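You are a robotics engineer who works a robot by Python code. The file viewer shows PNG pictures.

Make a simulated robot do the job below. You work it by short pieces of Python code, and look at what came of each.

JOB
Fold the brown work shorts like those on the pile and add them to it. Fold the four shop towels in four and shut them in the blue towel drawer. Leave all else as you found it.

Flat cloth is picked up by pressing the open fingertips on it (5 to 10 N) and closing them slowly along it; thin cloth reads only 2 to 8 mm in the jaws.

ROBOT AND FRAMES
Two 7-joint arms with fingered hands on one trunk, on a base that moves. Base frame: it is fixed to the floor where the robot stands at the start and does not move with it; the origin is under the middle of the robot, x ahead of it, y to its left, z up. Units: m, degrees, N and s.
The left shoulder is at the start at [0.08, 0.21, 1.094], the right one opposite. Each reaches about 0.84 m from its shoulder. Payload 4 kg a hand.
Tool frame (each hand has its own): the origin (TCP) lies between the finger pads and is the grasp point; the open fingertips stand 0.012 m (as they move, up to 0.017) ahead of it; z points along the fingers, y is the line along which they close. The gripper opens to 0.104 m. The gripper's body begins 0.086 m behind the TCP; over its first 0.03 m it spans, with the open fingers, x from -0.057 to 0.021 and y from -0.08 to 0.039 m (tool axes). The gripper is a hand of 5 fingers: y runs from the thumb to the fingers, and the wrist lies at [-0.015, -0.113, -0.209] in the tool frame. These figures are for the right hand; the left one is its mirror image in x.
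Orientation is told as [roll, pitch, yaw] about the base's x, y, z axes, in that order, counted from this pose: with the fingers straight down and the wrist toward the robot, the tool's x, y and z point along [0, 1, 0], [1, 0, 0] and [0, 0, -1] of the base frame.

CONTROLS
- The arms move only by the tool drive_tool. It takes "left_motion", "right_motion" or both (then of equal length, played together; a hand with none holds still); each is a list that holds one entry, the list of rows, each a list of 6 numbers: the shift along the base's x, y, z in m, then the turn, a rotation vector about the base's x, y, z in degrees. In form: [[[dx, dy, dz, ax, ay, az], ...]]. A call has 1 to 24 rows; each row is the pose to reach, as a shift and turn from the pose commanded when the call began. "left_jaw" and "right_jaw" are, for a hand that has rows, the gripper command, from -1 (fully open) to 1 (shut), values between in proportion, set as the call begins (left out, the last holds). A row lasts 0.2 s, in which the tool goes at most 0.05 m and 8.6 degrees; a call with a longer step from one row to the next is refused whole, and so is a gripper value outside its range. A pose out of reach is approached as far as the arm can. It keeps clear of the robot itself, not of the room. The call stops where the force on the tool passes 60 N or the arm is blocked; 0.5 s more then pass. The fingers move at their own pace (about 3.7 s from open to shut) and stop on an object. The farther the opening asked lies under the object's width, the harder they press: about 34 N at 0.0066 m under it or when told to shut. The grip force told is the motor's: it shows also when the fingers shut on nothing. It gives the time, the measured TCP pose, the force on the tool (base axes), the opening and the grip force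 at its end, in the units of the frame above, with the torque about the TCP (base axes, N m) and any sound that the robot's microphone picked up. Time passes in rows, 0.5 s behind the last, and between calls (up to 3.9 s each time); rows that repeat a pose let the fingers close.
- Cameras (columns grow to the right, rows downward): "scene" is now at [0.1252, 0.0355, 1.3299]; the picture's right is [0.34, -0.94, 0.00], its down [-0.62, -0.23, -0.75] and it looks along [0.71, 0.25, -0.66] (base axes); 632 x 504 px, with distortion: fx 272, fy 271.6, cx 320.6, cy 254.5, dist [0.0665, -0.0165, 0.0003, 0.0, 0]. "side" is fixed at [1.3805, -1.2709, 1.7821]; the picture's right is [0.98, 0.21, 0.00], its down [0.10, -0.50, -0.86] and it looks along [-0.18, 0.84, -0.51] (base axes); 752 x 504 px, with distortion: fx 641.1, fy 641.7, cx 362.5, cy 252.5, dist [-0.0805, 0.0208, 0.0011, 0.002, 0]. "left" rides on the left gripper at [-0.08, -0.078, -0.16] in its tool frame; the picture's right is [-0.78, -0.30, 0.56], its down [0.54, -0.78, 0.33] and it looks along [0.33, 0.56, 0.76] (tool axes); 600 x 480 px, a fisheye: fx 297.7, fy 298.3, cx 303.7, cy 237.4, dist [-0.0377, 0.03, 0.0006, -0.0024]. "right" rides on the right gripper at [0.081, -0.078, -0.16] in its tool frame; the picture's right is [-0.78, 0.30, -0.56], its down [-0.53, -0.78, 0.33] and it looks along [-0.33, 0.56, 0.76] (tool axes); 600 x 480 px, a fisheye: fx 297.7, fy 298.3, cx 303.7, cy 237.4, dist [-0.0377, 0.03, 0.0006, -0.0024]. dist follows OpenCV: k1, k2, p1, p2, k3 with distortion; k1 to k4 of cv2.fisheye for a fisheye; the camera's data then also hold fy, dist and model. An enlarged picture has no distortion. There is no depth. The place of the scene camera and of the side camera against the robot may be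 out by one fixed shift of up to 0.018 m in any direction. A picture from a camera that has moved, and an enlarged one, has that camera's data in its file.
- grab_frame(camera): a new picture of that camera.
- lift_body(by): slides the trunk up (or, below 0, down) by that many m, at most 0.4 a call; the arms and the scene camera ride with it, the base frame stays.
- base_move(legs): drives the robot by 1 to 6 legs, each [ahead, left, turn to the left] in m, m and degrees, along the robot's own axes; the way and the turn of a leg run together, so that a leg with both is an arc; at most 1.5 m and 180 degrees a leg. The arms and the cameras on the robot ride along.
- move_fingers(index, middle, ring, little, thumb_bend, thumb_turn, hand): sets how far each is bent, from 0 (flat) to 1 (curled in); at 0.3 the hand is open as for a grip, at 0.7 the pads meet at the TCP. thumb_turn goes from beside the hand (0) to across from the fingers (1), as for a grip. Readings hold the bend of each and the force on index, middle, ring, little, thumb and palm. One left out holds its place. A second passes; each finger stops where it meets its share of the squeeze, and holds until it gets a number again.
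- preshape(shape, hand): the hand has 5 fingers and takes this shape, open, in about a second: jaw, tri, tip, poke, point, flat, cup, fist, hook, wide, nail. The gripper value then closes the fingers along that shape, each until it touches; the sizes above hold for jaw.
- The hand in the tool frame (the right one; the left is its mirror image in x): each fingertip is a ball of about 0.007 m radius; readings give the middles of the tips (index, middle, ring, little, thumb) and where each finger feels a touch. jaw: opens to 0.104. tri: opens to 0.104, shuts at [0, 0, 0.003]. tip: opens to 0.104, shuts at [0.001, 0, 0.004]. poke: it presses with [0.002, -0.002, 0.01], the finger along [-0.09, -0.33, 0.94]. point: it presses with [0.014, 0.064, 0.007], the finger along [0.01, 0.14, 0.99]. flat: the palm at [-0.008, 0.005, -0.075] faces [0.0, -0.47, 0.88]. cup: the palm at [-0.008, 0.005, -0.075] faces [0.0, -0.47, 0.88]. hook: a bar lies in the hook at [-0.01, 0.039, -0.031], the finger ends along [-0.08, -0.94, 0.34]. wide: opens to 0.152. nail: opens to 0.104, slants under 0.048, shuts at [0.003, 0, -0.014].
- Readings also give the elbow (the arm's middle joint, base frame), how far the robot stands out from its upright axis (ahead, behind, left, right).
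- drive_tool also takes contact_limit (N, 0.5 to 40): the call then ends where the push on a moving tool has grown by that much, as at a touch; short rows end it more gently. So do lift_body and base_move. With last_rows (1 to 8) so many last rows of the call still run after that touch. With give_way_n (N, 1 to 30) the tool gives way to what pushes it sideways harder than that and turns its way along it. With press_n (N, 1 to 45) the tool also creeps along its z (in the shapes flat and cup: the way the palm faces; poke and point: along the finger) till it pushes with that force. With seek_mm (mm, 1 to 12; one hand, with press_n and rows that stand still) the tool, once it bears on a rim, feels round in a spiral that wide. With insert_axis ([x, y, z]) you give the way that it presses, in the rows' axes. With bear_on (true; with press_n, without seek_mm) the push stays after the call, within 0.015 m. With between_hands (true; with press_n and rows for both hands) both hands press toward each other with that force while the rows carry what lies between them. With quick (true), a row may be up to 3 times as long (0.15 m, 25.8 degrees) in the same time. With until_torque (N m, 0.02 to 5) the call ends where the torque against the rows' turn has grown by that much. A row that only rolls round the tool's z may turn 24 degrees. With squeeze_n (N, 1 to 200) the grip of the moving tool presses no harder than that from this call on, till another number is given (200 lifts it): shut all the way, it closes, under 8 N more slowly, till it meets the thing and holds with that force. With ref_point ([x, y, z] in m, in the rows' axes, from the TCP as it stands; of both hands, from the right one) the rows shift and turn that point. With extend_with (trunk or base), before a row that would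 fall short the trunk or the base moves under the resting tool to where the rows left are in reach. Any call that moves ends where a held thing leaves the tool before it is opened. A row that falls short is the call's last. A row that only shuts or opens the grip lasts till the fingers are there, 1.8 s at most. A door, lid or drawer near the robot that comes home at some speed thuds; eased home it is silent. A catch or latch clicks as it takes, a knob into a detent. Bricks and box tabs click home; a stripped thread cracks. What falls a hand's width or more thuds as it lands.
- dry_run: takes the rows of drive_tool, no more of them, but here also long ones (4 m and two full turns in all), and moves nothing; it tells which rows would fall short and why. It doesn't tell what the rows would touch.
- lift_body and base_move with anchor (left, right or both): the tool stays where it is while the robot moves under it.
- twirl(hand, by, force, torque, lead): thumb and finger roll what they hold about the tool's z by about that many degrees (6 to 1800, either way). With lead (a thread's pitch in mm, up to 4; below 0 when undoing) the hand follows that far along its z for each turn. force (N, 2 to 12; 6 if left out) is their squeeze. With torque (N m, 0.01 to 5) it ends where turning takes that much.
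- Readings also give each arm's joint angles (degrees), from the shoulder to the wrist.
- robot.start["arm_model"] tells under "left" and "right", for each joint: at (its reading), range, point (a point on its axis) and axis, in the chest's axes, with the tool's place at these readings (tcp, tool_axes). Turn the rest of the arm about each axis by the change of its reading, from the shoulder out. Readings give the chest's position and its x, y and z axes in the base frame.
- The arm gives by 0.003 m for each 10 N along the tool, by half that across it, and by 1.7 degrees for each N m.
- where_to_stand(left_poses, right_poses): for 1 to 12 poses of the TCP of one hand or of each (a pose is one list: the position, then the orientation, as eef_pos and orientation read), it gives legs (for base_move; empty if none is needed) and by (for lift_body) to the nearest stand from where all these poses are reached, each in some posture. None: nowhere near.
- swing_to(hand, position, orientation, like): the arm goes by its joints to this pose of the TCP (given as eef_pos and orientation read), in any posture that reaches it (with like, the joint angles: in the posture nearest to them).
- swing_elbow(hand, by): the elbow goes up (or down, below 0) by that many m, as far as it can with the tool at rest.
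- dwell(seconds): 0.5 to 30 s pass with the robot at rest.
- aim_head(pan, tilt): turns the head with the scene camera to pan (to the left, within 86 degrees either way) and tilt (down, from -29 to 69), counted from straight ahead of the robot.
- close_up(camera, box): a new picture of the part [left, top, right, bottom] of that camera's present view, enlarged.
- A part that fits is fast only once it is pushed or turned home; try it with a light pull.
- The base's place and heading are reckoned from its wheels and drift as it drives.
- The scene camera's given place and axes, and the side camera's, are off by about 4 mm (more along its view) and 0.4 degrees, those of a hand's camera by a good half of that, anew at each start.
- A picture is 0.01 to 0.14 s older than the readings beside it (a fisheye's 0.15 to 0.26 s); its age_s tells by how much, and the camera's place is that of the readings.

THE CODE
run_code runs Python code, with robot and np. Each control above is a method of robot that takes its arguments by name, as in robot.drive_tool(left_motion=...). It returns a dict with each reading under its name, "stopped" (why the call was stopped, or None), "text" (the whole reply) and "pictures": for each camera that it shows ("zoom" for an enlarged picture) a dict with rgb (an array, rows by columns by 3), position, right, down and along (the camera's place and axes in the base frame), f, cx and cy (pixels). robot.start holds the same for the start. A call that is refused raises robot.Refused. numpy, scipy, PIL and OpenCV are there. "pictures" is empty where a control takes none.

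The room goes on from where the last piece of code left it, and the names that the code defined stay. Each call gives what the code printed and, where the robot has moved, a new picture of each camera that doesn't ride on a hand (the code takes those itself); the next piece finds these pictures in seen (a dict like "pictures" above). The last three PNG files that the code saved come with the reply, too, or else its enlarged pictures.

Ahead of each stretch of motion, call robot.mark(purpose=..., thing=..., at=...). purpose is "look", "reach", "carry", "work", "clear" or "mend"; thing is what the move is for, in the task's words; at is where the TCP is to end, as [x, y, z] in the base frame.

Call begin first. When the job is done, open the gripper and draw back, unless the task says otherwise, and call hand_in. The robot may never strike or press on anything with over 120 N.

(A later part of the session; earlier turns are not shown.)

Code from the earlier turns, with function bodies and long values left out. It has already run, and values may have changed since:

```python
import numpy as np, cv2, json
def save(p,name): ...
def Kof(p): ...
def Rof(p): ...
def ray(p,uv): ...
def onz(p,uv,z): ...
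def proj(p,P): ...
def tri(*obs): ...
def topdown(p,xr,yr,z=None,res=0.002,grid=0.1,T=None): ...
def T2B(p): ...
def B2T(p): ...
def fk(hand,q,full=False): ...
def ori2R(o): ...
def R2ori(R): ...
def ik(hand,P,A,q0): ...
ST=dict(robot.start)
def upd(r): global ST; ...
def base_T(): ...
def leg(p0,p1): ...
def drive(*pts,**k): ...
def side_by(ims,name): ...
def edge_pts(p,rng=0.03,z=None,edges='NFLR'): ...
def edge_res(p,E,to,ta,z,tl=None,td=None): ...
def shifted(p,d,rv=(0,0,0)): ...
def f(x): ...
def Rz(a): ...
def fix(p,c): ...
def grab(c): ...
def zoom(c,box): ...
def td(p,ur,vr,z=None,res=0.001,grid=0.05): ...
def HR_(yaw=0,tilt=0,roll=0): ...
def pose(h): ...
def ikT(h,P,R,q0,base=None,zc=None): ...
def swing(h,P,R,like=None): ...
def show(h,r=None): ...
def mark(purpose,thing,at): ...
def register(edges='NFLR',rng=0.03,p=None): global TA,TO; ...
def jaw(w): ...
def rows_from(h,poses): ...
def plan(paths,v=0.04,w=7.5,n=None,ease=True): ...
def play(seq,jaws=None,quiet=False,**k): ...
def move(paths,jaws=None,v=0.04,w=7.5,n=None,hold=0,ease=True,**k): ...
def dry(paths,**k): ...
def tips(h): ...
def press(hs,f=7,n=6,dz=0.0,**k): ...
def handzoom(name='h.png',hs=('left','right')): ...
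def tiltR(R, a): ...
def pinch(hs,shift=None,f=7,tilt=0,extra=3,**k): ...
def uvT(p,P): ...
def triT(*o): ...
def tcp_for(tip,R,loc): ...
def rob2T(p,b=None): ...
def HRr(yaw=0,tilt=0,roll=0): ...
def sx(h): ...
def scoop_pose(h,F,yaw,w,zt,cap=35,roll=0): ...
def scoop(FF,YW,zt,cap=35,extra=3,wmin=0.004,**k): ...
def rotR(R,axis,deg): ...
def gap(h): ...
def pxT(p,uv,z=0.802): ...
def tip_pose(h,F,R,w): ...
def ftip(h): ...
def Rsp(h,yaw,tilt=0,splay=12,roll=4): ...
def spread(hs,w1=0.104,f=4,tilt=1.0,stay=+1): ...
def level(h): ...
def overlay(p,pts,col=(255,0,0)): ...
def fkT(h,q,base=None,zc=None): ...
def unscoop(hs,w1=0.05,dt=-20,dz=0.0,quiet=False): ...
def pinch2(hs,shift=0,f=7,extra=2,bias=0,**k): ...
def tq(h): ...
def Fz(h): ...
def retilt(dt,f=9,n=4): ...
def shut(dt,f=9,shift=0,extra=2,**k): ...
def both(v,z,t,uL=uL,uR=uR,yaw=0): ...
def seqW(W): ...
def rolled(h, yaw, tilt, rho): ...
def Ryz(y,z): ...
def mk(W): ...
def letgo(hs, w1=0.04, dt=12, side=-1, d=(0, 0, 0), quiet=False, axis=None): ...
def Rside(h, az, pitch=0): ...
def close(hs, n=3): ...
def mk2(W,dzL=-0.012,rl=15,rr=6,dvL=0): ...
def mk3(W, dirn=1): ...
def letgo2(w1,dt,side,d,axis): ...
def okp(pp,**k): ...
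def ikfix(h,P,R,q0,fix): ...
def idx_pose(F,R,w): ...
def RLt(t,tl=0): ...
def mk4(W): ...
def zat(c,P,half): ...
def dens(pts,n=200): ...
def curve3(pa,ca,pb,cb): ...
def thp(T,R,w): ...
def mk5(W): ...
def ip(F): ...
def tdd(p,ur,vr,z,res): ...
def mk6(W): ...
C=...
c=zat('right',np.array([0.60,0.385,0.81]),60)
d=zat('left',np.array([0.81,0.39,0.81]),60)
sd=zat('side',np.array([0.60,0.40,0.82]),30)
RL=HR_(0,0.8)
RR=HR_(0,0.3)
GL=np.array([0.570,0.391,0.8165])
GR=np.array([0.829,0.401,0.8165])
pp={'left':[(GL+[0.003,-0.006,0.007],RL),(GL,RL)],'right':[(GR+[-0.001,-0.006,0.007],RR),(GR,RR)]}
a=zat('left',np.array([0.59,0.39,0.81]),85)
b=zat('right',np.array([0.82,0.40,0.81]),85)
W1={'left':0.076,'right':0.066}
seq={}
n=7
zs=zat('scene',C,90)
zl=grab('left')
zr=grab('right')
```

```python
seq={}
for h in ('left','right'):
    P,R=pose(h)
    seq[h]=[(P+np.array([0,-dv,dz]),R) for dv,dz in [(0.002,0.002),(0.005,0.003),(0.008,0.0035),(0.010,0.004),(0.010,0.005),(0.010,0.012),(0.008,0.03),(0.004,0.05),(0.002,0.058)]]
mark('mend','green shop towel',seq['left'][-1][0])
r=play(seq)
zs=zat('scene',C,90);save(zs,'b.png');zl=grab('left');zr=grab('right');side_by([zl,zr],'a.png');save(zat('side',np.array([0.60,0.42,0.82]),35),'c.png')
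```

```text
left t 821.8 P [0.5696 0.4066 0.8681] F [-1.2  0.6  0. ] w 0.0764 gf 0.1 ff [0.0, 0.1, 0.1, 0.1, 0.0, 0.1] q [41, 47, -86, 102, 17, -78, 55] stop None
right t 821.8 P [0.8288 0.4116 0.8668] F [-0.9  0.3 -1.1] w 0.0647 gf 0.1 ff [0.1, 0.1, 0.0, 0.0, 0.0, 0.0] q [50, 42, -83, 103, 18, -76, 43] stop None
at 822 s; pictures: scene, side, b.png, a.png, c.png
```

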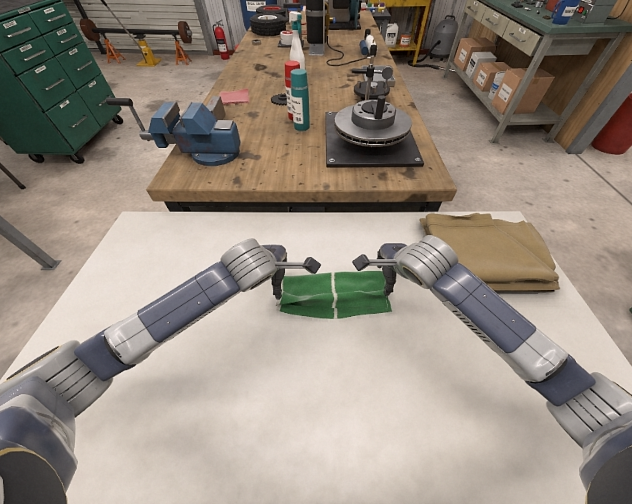

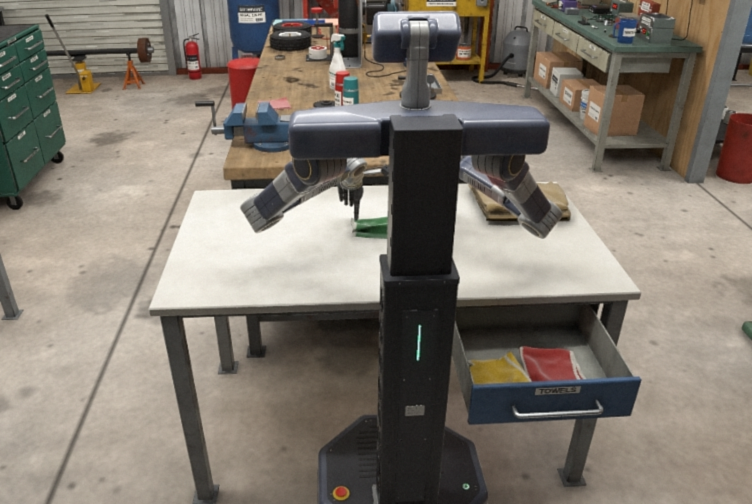

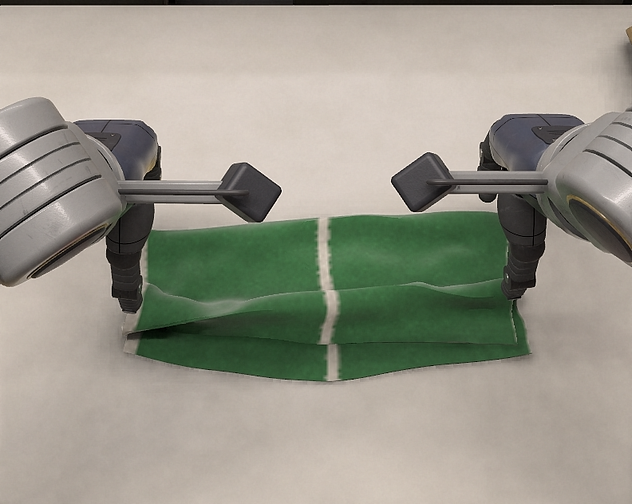

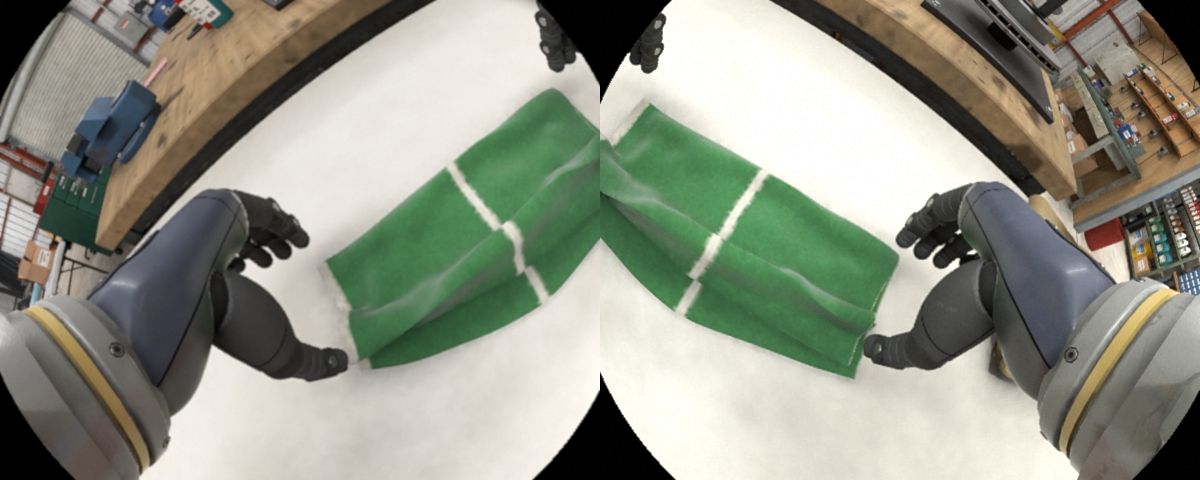

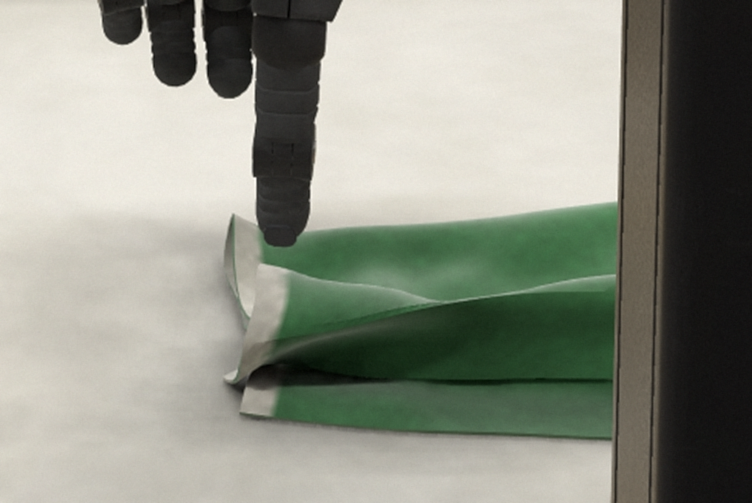

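```python
a=zat('left',np.array([0.59,0.43,0.81]),70);b=zat('right',np.array([0.82,0.44,0.81]),70);side_by([a,b],'a.png')
c=zat('right',np.array([0.59,0.44,0.81]),45);d=zat('left',np.array([0.82,0.45,0.81]),45);side_by([c,d],'b.png')
print('fold mid',triT((zl,(450,164)),(zr,(164,172)),(zs,(323,218))))
```

```text
fold mid (array([0.7041, 0.464 , 0.8166]), array([0.0021, 0.001 , 0.003 ]))
at 822 s; pictures: a.png, b.png
```

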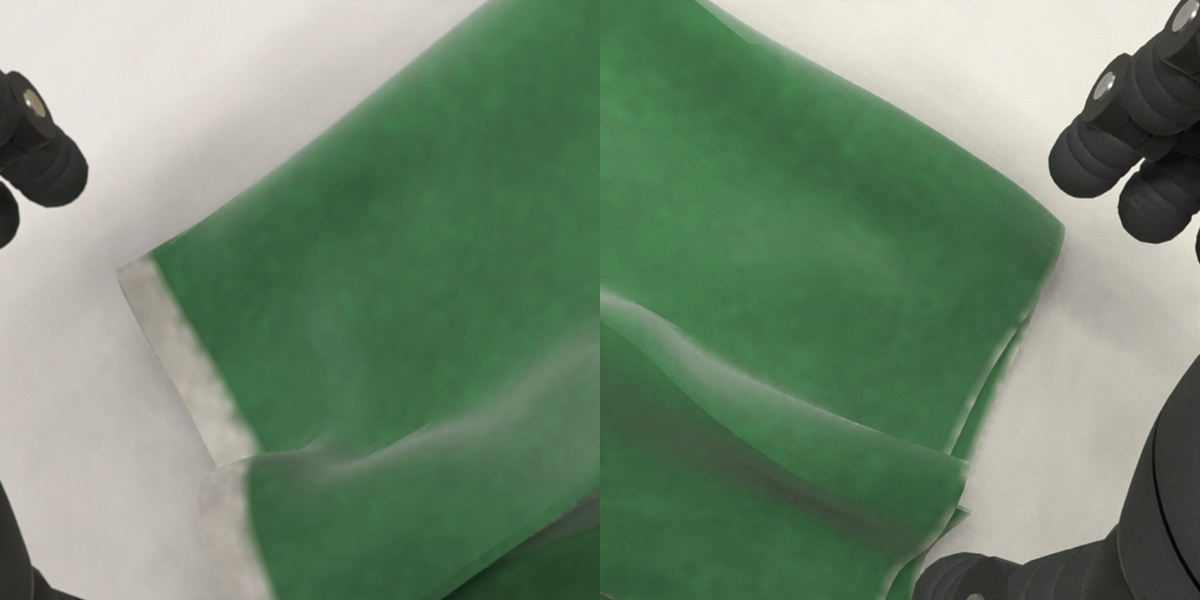

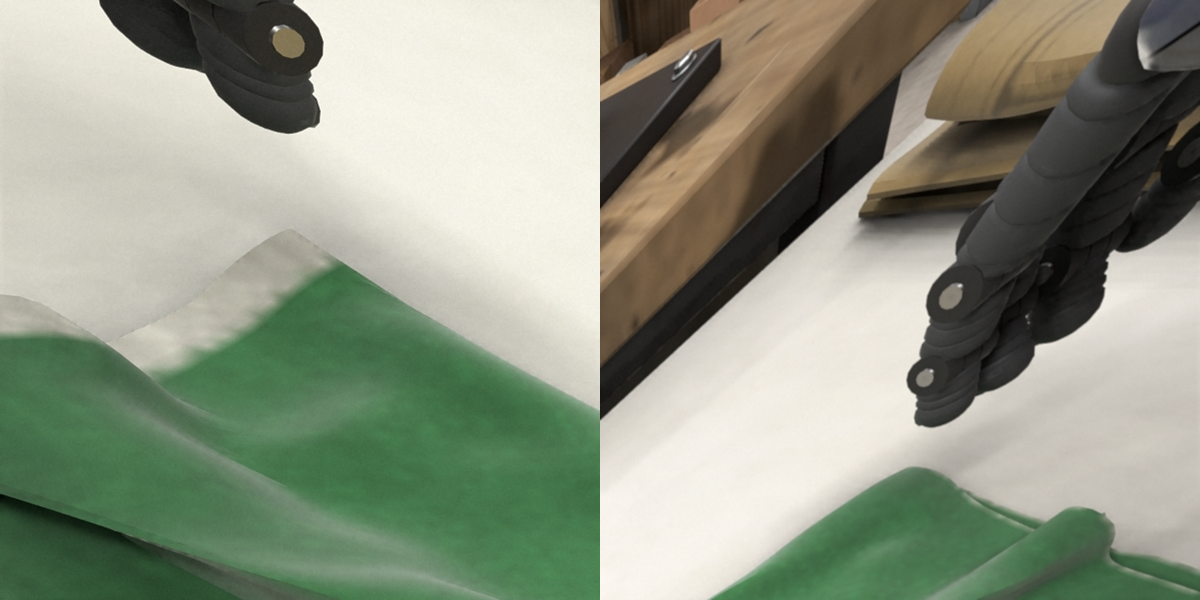

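```python
print('fold L',triT((a,(116,271)),(c,(291,230))))
print('fold R',triT((b,(464,230)),(d,(315,467))))
print('ridge L',triT((a,(212,472)),(c,(5,296))))
print('ridge R',triT((b,(368,462)),(d,(492,508))))
for uv in [(200,222),(300,152),(400,72)]: print(np.round(pxT(a,uv,0.812),3))
for uv in [(400,177),(300,118),(200,65)]: print(np.round(pxT(b,uv,0.812),3))
print('lower',pxT(zs,(122,352),0.802),pxT(zs,(334,381),0.802),pxT(zs,(531,353),0.802))
```

```text
fold L (array([0.556 , 0.4566, 0.8094]), array([0.0007, 0.0007]))
fold R (array([0.8459, 0.4694, 0.8102]), array([0.0023, 0.0023]))
ridge L (array([0.5685, 0.3967, 0.8295]), array([0.0003, 0.0003]))
ridge R (array([0.8359, 0.4014, 0.8275]), array([0.0043, 0.0043]))
[0.58  0.453 0.812]
[0.607 0.455 0.812]
[0.634 0.458 0.812]
[0.826 0.473 0.812]
[0.8   0.472 0.812]
[0.775 0.469 0.812]
lower [0.5571 0.3582 0.802 ] [0.7102 0.3357 0.802 ] [0.8533 0.3581 0.802 ]
at 822 s; pictures: none, as the robot has not moved
```

```python
RL=HR_(2,0.5);RR=HR_(2,0.5)
GL=np.array([0.579,0.4445,0.8138]);GR=np.array([0.825,0.4615,0.8138])
pp={'left':[(GL+[-0.002,-0.004,0.035],RL),(GL,RL)],'right':[(GR+[0.001,-0.004,0.035],RR),(GR,RR)]}
mark('mend','green shop towel',GL)
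r=move(pp,{'left':0.031,'right':0.031},v=0.012)
print(tips('left')[[0,1,4]],tips('right')[[0,1,4]])
a=zat('left',GL,85);b=zat('right',GR,85);side_by([a,b],'a.png')
```

```text
left t 824.0 P [0.5793 0.4449 0.8137] F [-0.9 -1.3  0.8] w 0.0302 gf 0.0 ff [0.0, 0.1, 0.0, 0.0, 0.0, 0.0] q [34, 46, -85, 87, 15, -69, 57] stop None
right t 824.0 P [0.8253 0.4617 0.8139] F [-1.8 -0.3  0.9] w 0.0276 gf 0.1 ff [0.0, 0.0, 0.0, 0.0, 0.0, 0.1] q [43, 43, -80, 86, 19, -64, 41] stop None
[[0.5842 0.4671 0.8098]
 [0.568  0.4668 0.8107]
 [0.58   0.4225 0.8101]] [[0.8189 0.4841 0.8094]
 [0.836  0.4852 0.8096]
 [0.8267 0.4386 0.8115]]
at 824 s; pictures: scene, side, a.png
```

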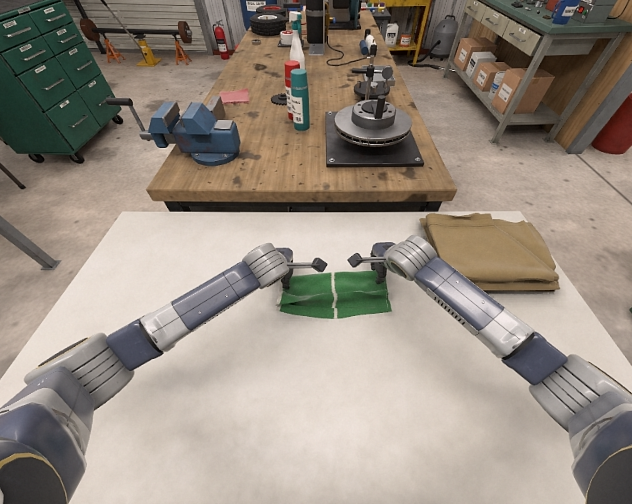

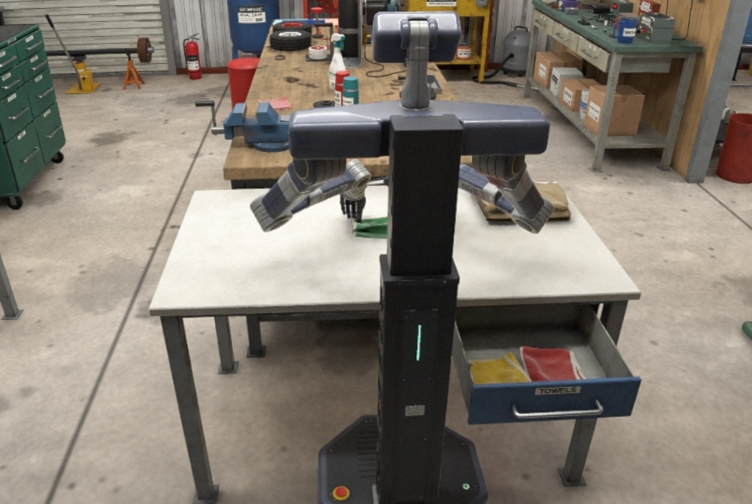

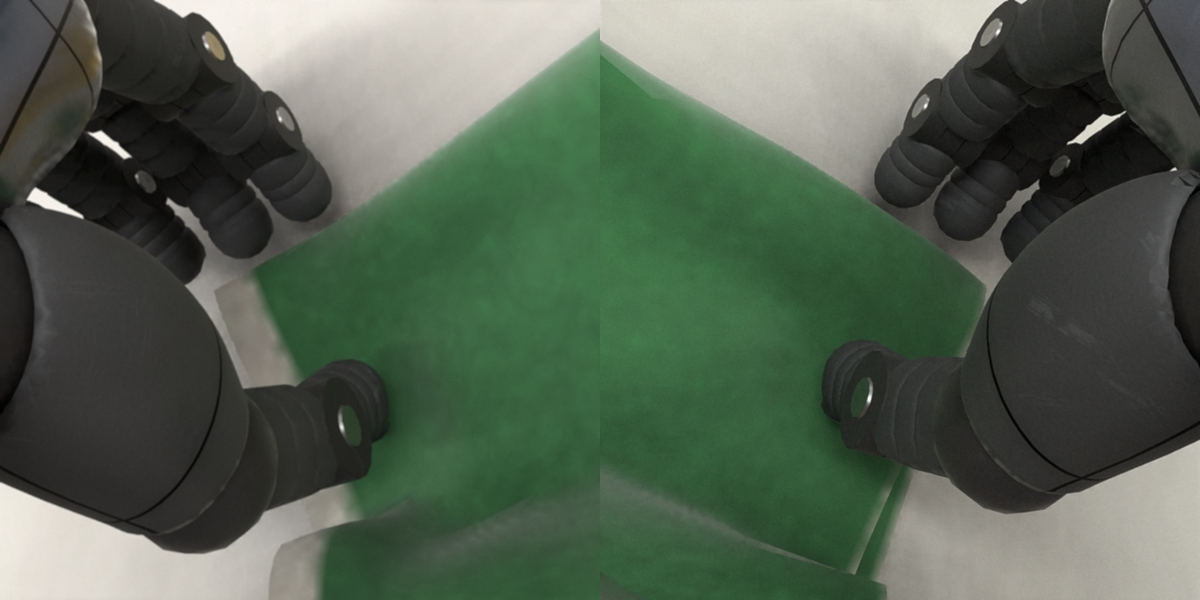

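```python
seq={h:[(pose(h)[0]+[0,0,dz],tiltR(pose(h)[1],dt))]*7 for h,dz,dt in (('left',-0.0007,0.5),('right',-0.001,1.5))}
mark('mend','green shop towel',GL)
r=play(seq,{'left':0,'right':0});print(gap('left'),gap('right'))
a=zat('left',GL,85);b=zat('right',GR,85);side_by([a,b],'a.png');save(zat('side',np.array([0.60,0.43,0.82]),30),'c.png')
```

```text
left t 825.8 P [0.5791 0.4445 0.814 ] F [-0.3 -0.9  2.6] w 0.0 gf 34.1 ff [0.0, 0.0, 0.1, 0.0, 0.1, 0.0] q [34, 46, -85, 87, 14, -69, 57] stop None
right t 825.8 P [0.825  0.4618 0.8137] F [-1.5 -1.1  2.4] w 0.0 gf 34.2 ff [0.1, 0.0, 0.0, 0.1, 0.0, 0.0] q [44, 43, -82, 87, 18, -62, 42] stop None
(0.0141, 0.0126) (0.0139, 0.0177)
at 826 s; pictures: scene, side, a.png, c.png
```

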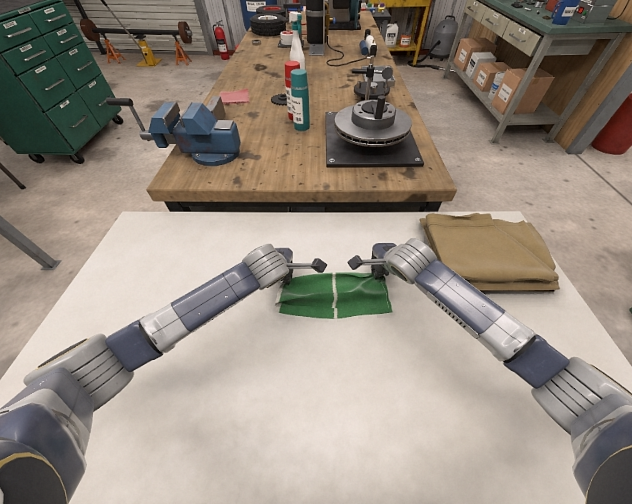

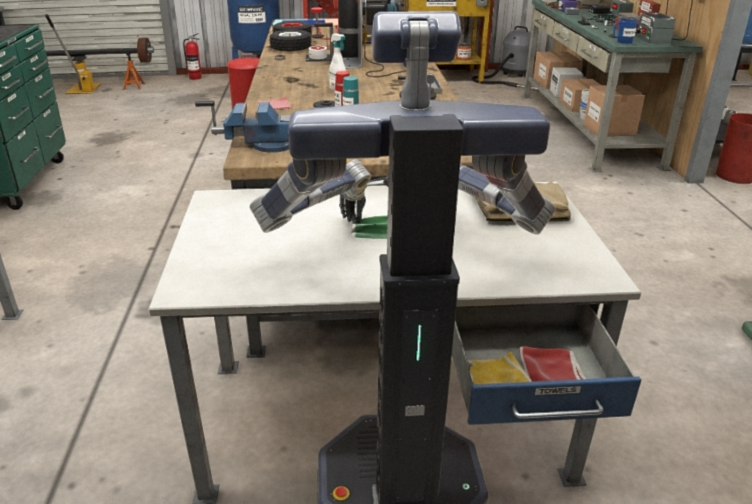

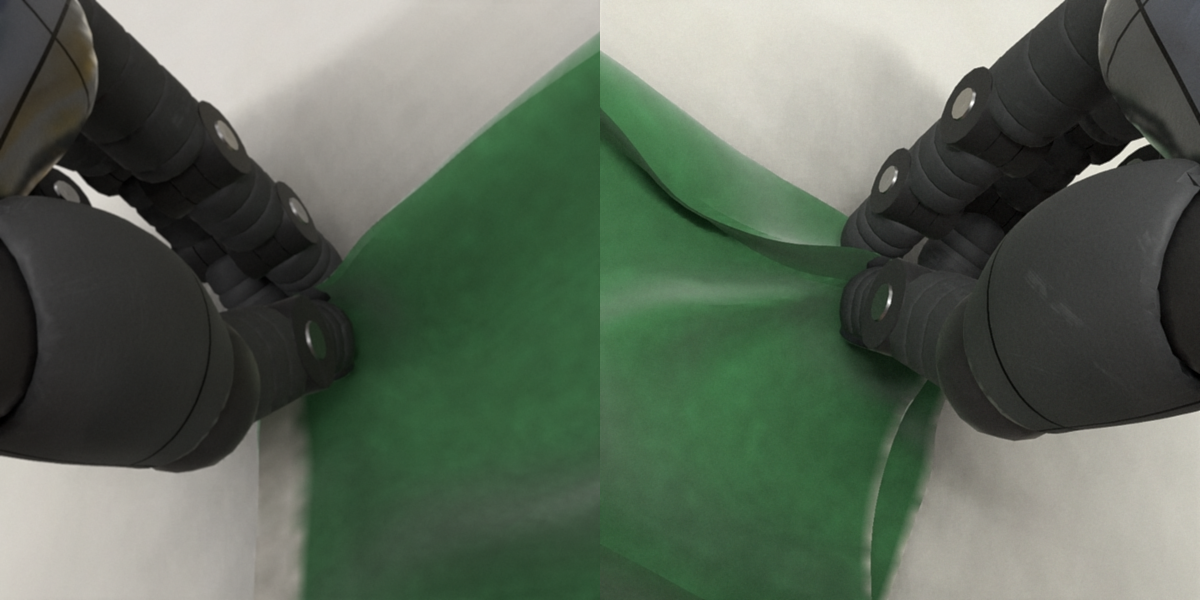

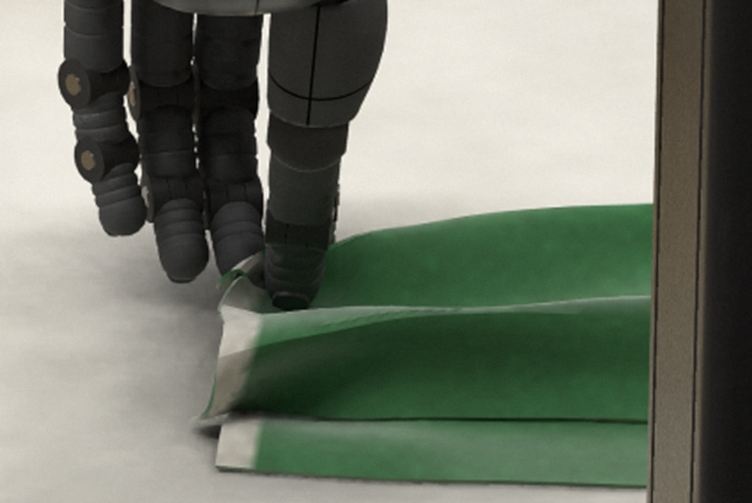

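```python
pp={'left':[((0.579,0.444,0.86),HR_(1,0)),((0.579,0.445,0.975),HR_(0,0))],'right':[((0.825,0.457,0.86),HR_(1,0)),((0.826,0.445,0.975),HR_(0,0))]}
mark('mend','green shop towel',pp['left'][-1][0])
r=move(pp,v=0.022);print(gap('left'),gap('right'))
```

```text
left t 828.1 P [0.5791 0.4449 0.9743] F [0.3 0.1 0.5] w 0.0 gf 34.7 ff [0.1, 0.0, 0.1, 0.0, 0.0, 0.0] q [29, 62, -70, 98, 32, -90, 52] stop None
right t 828.1 P [0.8263 0.4453 0.9743] F [ 1.  -0.3 -0.5] w 0.0 gf 33.8 ff [0.0, 0.0, 0.0, 0.1, 0.0, 0.1] q [39, 58, -67, 101, 33, -88, 43] stop None
(0.0119, 0.0086) (0.0122, 0.0156)
at 829 s; pictures: scene, side
```

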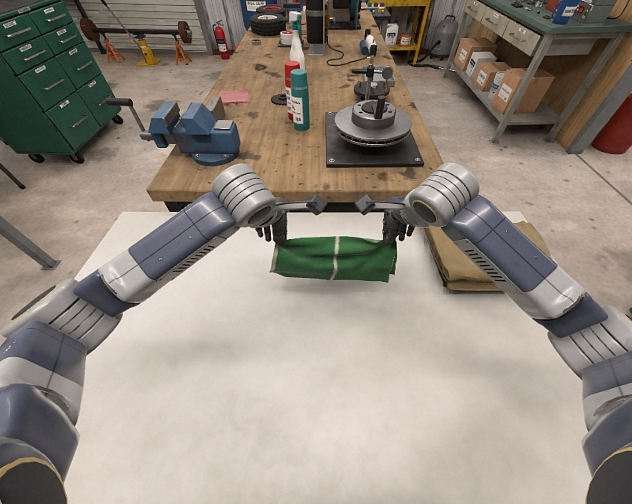

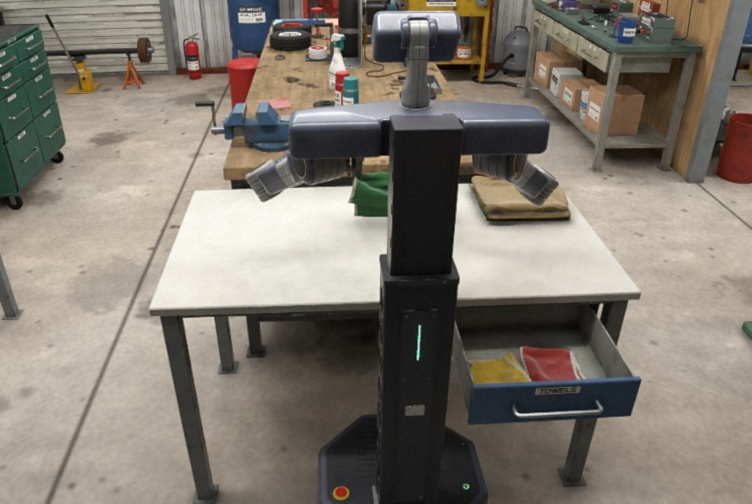

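```python
C=np.array([0.70,0.445,0.90])
zs=zat('scene',C,90);save(zs,'b.png');zl=grab('left');zr=grab('right');side_by([zl,zr],'a.png');sd=zat('side',np.array([0.59,0.445,0.90]),50);save(sd,'c.png')
```

```text
at 829 s; pictures: b.png, a.png, c.png
```

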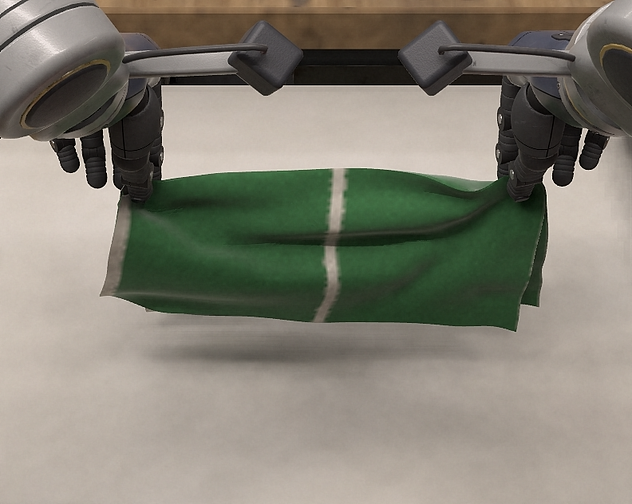

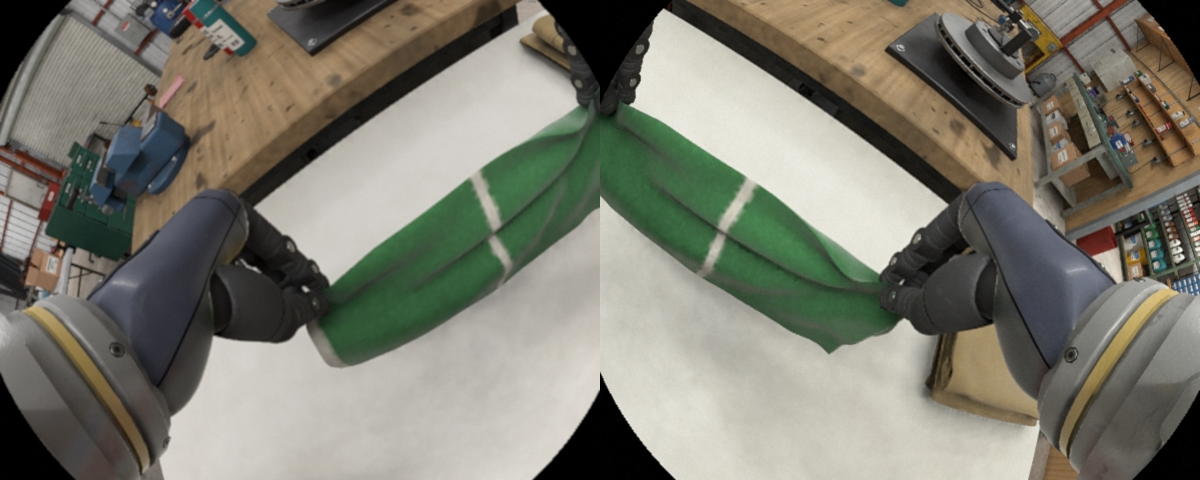

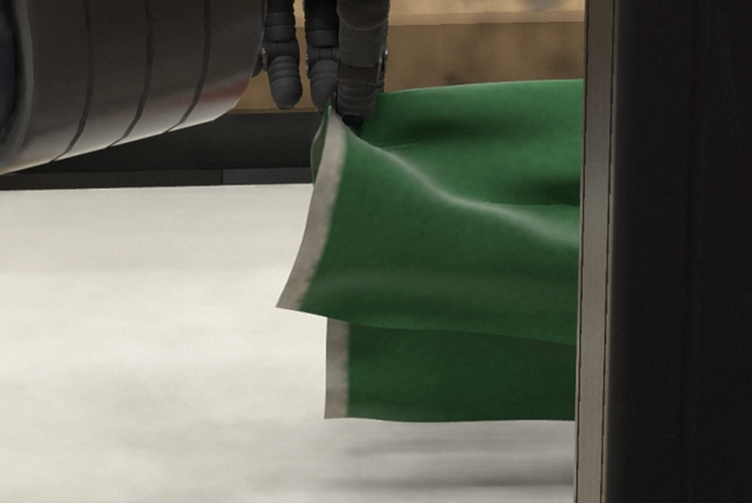

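```python
Pl=pose('left')[0];Pr=pose('right')[0]
for n,o,P in [('near L',((zs,(100,295)),(sd,(277,307)),(zl,(330,366))),Pl),('far L',((zs,(147,311)),(sd,(325,417))),Pl),('near R',((zs,(517,331)),(zr,(229,353))),Pr),('near mid',((zs,(319,322)),(zr,(104,275)),(zl,(503,285))),(Pl+Pr)/2)]:
    x,e=triT(*o);print(n,x,e,np.linalg.norm(x-P))
for z in (0.83,0.845,0.86): x=pxT(zs,(540,306),z);print('far R',x,np.linalg.norm(x-Pr))
print('top mid',triT((zs,(340,169)),(zr,(151,178)),(zl,(476,175))))
a=zat('left',np.array([0.57,0.43,0.92]),90);b=zat('right',np.array([0.83,0.44,0.91]),90);side_by([a,b],'a.png')
```

```text
near L [0.5432 0.4078 0.8986] [0.0054 0.0037 0.0067] 0.09164865912411561
far L [0.5667 0.4529 0.8184] [0.0009 0.0009] 0.15660133833508902
near R [0.8398 0.4078 0.8571] [0.002 0.002] 0.12384556148346948
near mid [0.7002 0.4055 0.8709] [0.0012 0.0034 0.0039] 0.11081773955030153
far R [0.8708 0.4495 0.83  ] 0.15107891909507087
far R [0.866  0.4389 0.845 ] 0.13540967674487103
far R [0.8611 0.4283 0.86  ] 0.1207042401065642
top mid (array([0.7094, 0.4518, 0.9773]), array([0.0025, 0.0015, 0.0037]))
at 829 s; pictures: a.png
```

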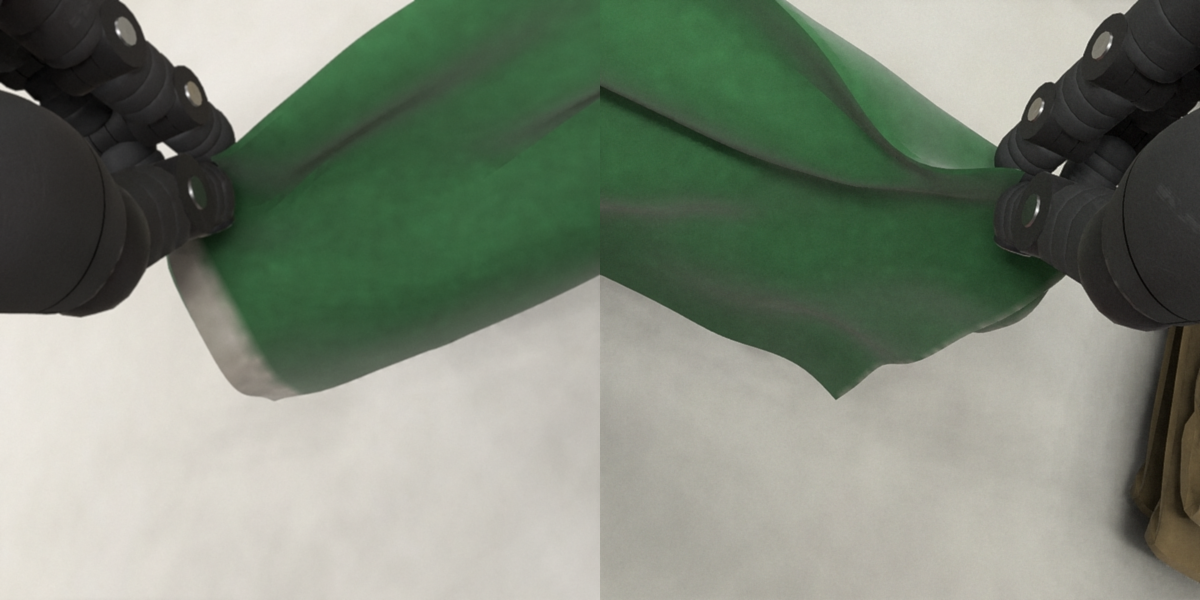

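```python
pp={'left':[((0.565,0.44,0.985),HR_(0,3)),((0.56,0.40,1.01),rolled('left',5,10,30)),((0.64,0.37,1.02),Rside('left',45,18))],
    'right':[((0.825,0.45,1.0),HR_(0,0)),((0.81,0.475,1.06),HR_(0,3)),((0.79,0.49,1.10),HR_(0,5))]}
ok=okp(pp,v=0.03);print(ok)
if ok[0]:
    seq=plan(pp,v=0.03)
    for h in seq: seq[h]=[pose(h)]*2+seq[h]
    mark('mend','green shop towel',pp['left'][-1][0])
    r=play(seq,{'left':0.04})
```

```text
(True, 'every row is in reach')
left t 834.8 P [0.6398 0.3703 1.0196] F [-0.8  1.3 -2.3] w 0.0411 gf 0.1 ff [0.0, 0.0, 0.1, 0.0, 0.0, 0.0] q [42, -22, -63, 125, -27, -38, 85] stop None
right t 834.8 P [0.7902 0.4894 1.0994] F [-1.8  0.  -1.5] w 0.0 gf 33.9 ff [0.0, 0.1, 0.1, 0.1, 0.1, 0.1] q [25, 77, -57, 91, 40, -96, 46] stop None
at 835 s; pictures: scene, side
```

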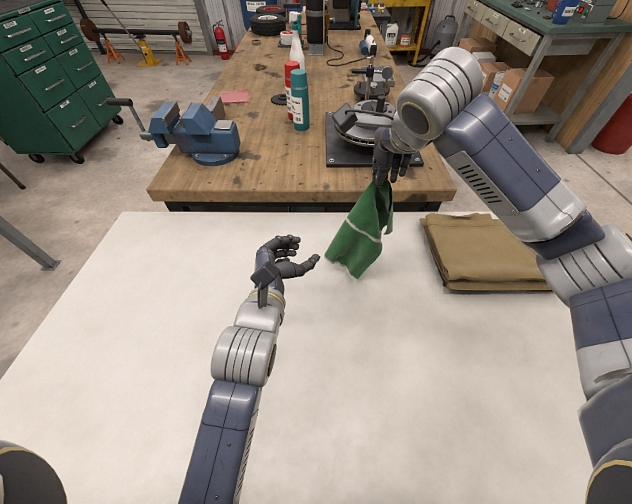

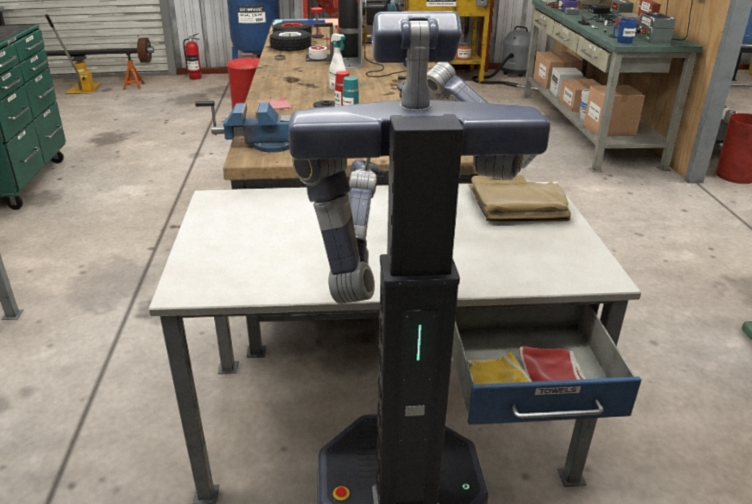

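```python
C=np.array([0.79,0.48,0.96])
zs=zat('scene',C,80);save(zs,'b.png');zl=zat('left',C,190);zr=zat('right',C,130);side_by([zl,zr],'a.png')
```

```text
at 836 s; pictures: b.png, a.png
```

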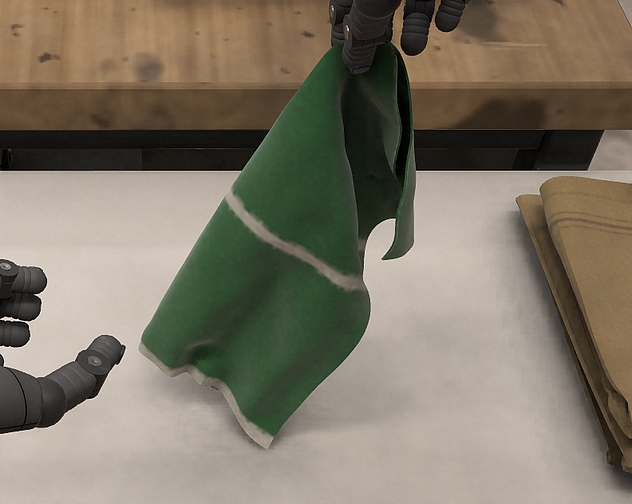

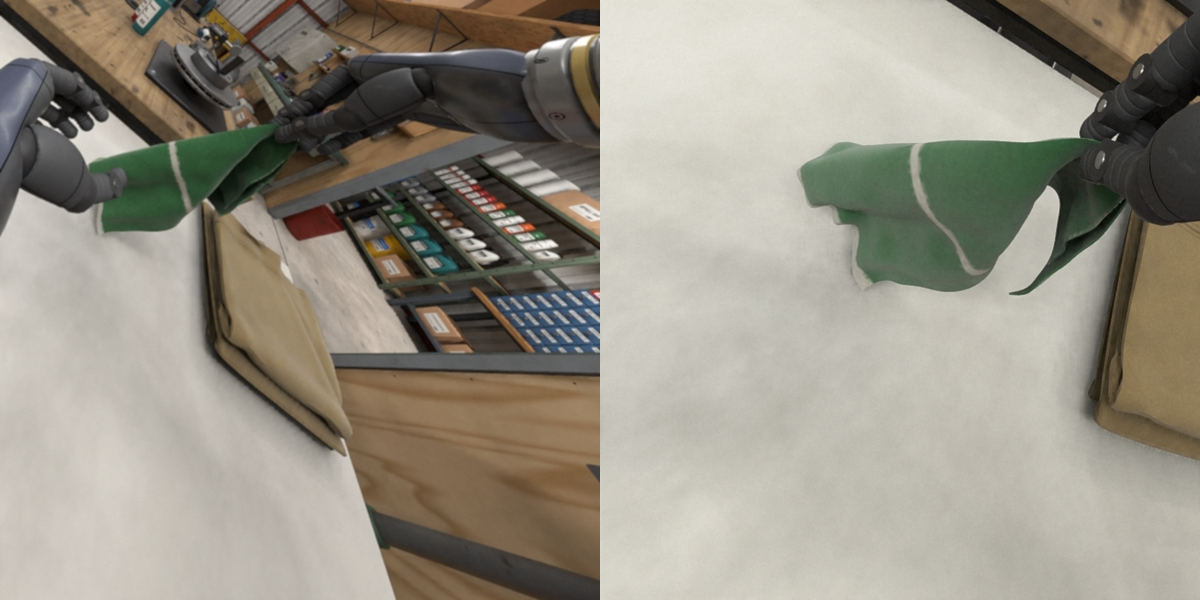

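```python
K,e=triT((zs,(382,259)),(zr,(409,294)));print(K,e)
C=K+[0.005,0.015,0.035]
s2=zat('scene',C,38);save(s2,'b.png');l2=zat('left',C,75);r2=zat('right',C,65);side_by([l2,r2],'a.png')
print(B2T(np.array(ST['left_elbow'])))
```

```text
[0.815  0.4468 0.9894] [0.0012 0.0012]
[ 0.5337 -0.1218  0.937 ]
at 836 s; pictures: b.png, a.png
```

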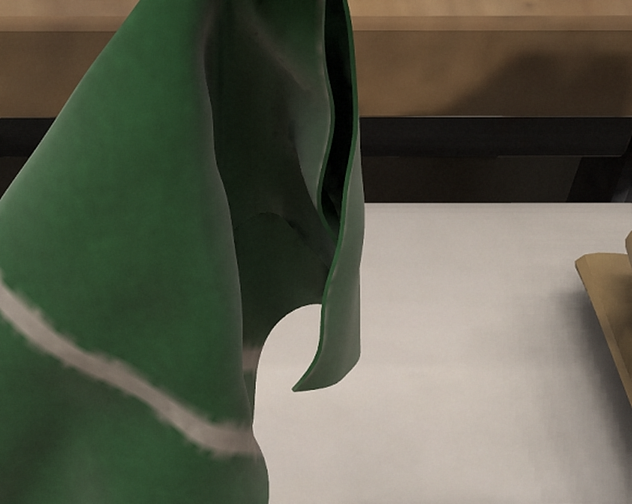

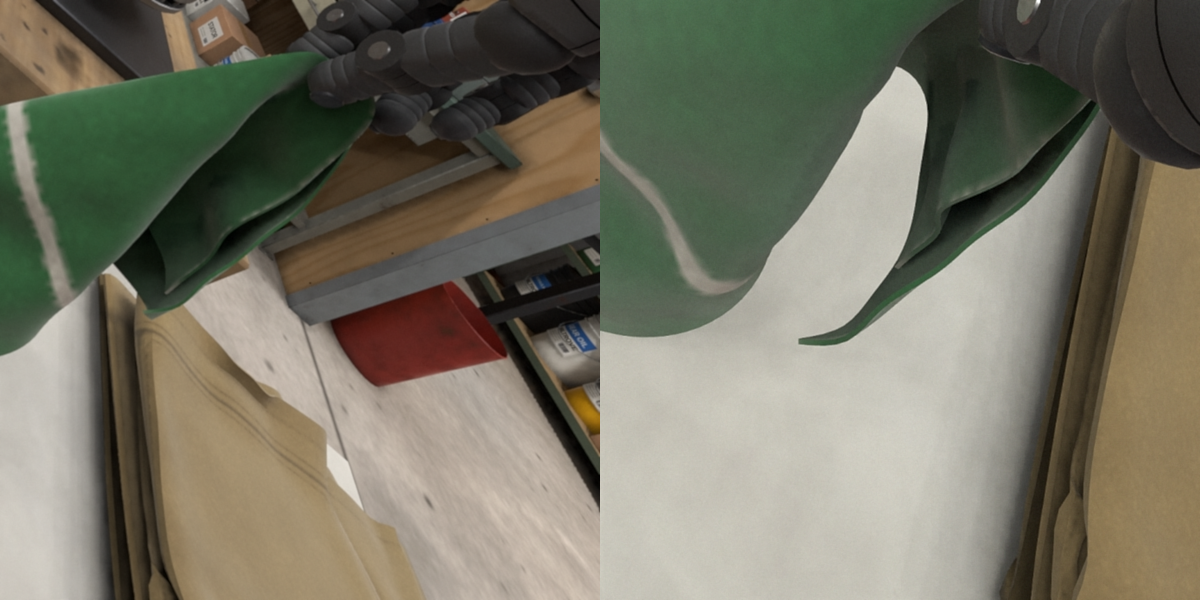

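```python
print('outer',triT((s2,(293,390)),(r2,(198,342)),(l2,(153,319))))
print('inner',triT((r2,(296,267)),(l2,(165,294))))
print('outer top edge');curve3(s2,[(305,374),(320,350),(324,300),(338,245),(348,180)],r2,[(198,340),(230,332),(255,320),(275,295),(298,270),(350,245),(420,200),(470,140),(495,105)])
print('outer long edge');curve3(s2,[(310,391),(335,383),(358,360)],r2,[(198,344),(235,344),(255,335),(300,302),(340,272)])
print('inner top');curve3(r2,[(320,250),(340,232),(345,207),(400,183)],l2,[(165,294),(190,275),(215,252),(228,232),(280,205),(320,172)])
print('body bulge',triT((s2,(250,455)),(r2,(152,282)),(l2,(65,303))))
```

```text
outer (array([0.8164, 0.445 , 0.9888]), array([0.002 , 0.0031, 0.0044]))
inner (array([0.8345, 0.4696, 0.9831]), array([0.0018, 0.0018]))
outer top edge
(305, 374) [234. 330.] [0.8197 0.4511 0.9914] 0.0
(320, 350) [267. 305.] [0.8244 0.4581 0.9935] 0.0
(324, 300) [302. 268.] [0.8242 0.465  1.0052] 0.0001
(338, 245) [349. 245.] [0.8255 0.4688 1.0214] 0.0
(348, 180) [400. 213.] [0.8253 0.4734 1.0396] 0.0001
outer long edge
(310, 391) [229. 344.] [0.8215 0.449  0.987 ] 0.0
(335, 383) [263. 329.] [0.8298 0.4553 0.9836] 0.0
(358, 360) [304. 299.] [0.8377 0.4649 0.9827] 0.0
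inner top
(320, 250) [225. 236.] [0.8163 0.4635 1.0277] 0.0
(340, 232) [228. 232.] [0.8195 0.4685 1.0275] 0.0
(345, 207) [227. 233.] [0.8217 0.4735 1.0249] 0.0018
(400, 183) [228. 232.] [0.8349 0.4865 1.0187] 0.0004
body bulge (array([0.8138, 0.4627, 0.9463]), array([0.0002, 0.0004, 0.0004]))
at 836 s; pictures: none, as the robot has not moved
```

```python
eL=[(153,319),(165,312),(183,303),(225,268),(265,243),(310,200),(345,150),(372,115)]
print('outer top edge');curve3(s2,[(293,390),(305,374),(320,350),(324,300),(338,245),(348,180),(356,100)],l2,eL)
print('outer top edge r');curve3(r2,[(198,340),(230,332),(255,320),(275,295),(298,270),(350,245),(420,200)],l2,eL)
print('outer long');curve3(s2,[(310,391),(335,383),(358,360)],l2,[(153,319),(145,308),(135,290),(118,268)])
l3=zat('left',K+[0.01,0.015,0.01],35);r3=zat('right',K+[0.01,0.015,0.01],35);side_by([l3,r3],'a.png')
```

```text
outer top edge
(293, 390) [169. 310.] [0.8127 0.4363 1.0006] 0.0
(305, 374) [178. 305.] [0.816  0.4401 1.0028] 0.0
(320, 350) [190. 297.] [0.8204 0.4462 1.0052] 0.0001
(324, 300) [217. 275.] [0.8196 0.4508 1.0187] 0.0001
(338, 245) [249. 253.] [0.8214 0.4566 1.0327] 0.0
(348, 180) [284. 225.] [0.8221 0.4636 1.0481] 0.0001
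(356, 100) [319. 187.] [0.8225 0.4742 1.065 ] 0.0
outer top edge r
(198, 340) [358. 133.] [0.769  0.4264 1.1008] 0.0
(230, 332) [343. 152.] [0.7761 0.4302 1.0927] 0.0
(255, 320) [337. 161.] [0.7809 0.4337 1.0885] 0.0
(275, 295) [346. 149.] [0.7808 0.4368 1.0924] 0.0
(298, 270) [353. 139.] [0.7816 0.4402 1.0953] 0.0
(350, 245) [341. 156.] [0.7928 0.4491 1.0862] 0.0
(420, 200) [335. 165.] [0.8067 0.463  1.0787] 0.0
outer long
(310, 391) [143. 304.] [0.8234 0.4547 0.9811] 0.0
(335, 383) [143. 305.] [0.8332 0.4648 0.9738] 0.0
(358, 360) [136. 292.] [0.8454 0.4859 0.9614] 0.0
at 836 s; pictures: a.png
```

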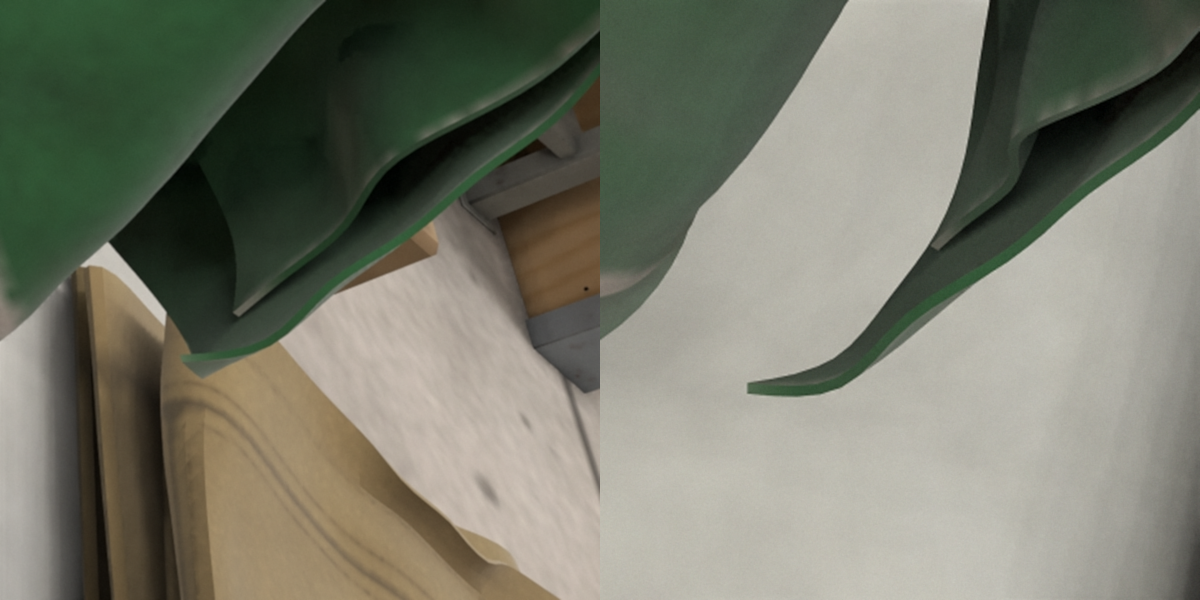

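```python
print('tip',triT((l3,(182,358)),(r3,(149,387))))
print('inner',triT((l3,(235,315)),(r3,(335,246))))
print('top');curve3(l3,[(230,355),(280,337),(335,290),(430,222),(520,145)],r3,[(149,387),(200,391),(240,385),(275,355),(315,320),(370,280),(425,240),(480,185),(550,140),(598,95)])
print('long');curve3(l3,[(203,376),(185,345),(160,305),(135,272),(110,242)],r3,[(149,384),(190,378),(235,355),(280,305),(335,246),(365,150),(388,0)])
print('inner top');curve3(l3,[(290,275),(350,222),(390,165),(470,122)],r3,[(335,246),(385,212),(418,175),(425,135),(500,105),(560,70),(598,35)])
```

```text
tip (array([0.817 , 0.4469, 0.9844]), array([0.0017, 0.0017]))
inner (array([0.8345, 0.4697, 0.9832]), array([0.0018, 0.0018]))
top
(230, 355) [240. 385.] [0.825  0.4506 0.9887] 0.0007
(280, 337) [240. 385.] [0.8207 0.4476 1.0007] 0.0018
(335, 290) [237. 385.] [0.8133 0.4444 1.0166] 0.0016
(430, 222) [240. 385.] [0.8037 0.4399 1.0393] 0.0018
(520, 145) [240. 385.] [0.7945 0.436  1.0598] 0.0014
long
(203, 376) [228. 359.] [0.8278 0.4536 0.9797] 0.0023
(185, 345) [199. 373.] [0.8215 0.4515 0.9832] 0.0
(160, 305) [354. 185.] [0.8422 0.4844 0.9628] 0.0
(135, 272) [372. 108.] [0.844  0.497  0.9561] 0.0
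(110, 242) [382.  39.] [0.8451 0.5089 0.9495] 0.0
inner top
(290, 275) [353. 234.] [0.8289 0.4675 0.9991] 0.0018
(350, 222) [369. 223.] [0.8216 0.4646 1.0168] 0.0013
(390, 165) [335. 246.] [0.8097 0.4572 1.0334] 0.0
(470, 122) [367. 224.] [0.8057 0.4556 1.049 ] 0.0008
at 836 s; pictures: none, as the robot has not moved
```

```python
Rl=Rside('left',58,8);G=np.array([0.8245,0.4545,0.996])
pp={'left':[((0.73,0.365,1.01),Rside('left',52,12)),(G-Rl[:,2]*0.045,Rl),(G,Rl)]}
ok=okp(pp,v=0.03);print(ok)
if ok[0]:
    mark('mend','green shop towel',G)
    r=move(pp,{'left':0.026},v=0.025);print(tips('left'))
    l3=zat('left',G,70);r3=zat('right',G,45);side_by([l3,r3],'a.png')
```

```text
(True, 'every row is in reach')
left t 840.7 P [0.8251 0.4545 0.9961] F [ 1.7  2.2 -1. ] w 0.027 gf 0.1 ff [0.0, 0.0, 0.0, 0.0, 0.0, 0.1] q [-54, 28, -2, 72, -77, -64, 161] stop None
[[0.811  0.4686 1.0019]
 [0.8099 0.4668 0.9839]
 [0.8055 0.4627 0.9689]
 [0.7963 0.4513 0.9553]
 [0.8448 0.4459 0.9954]]
at 842 s; pictures: scene, side, a.png
```

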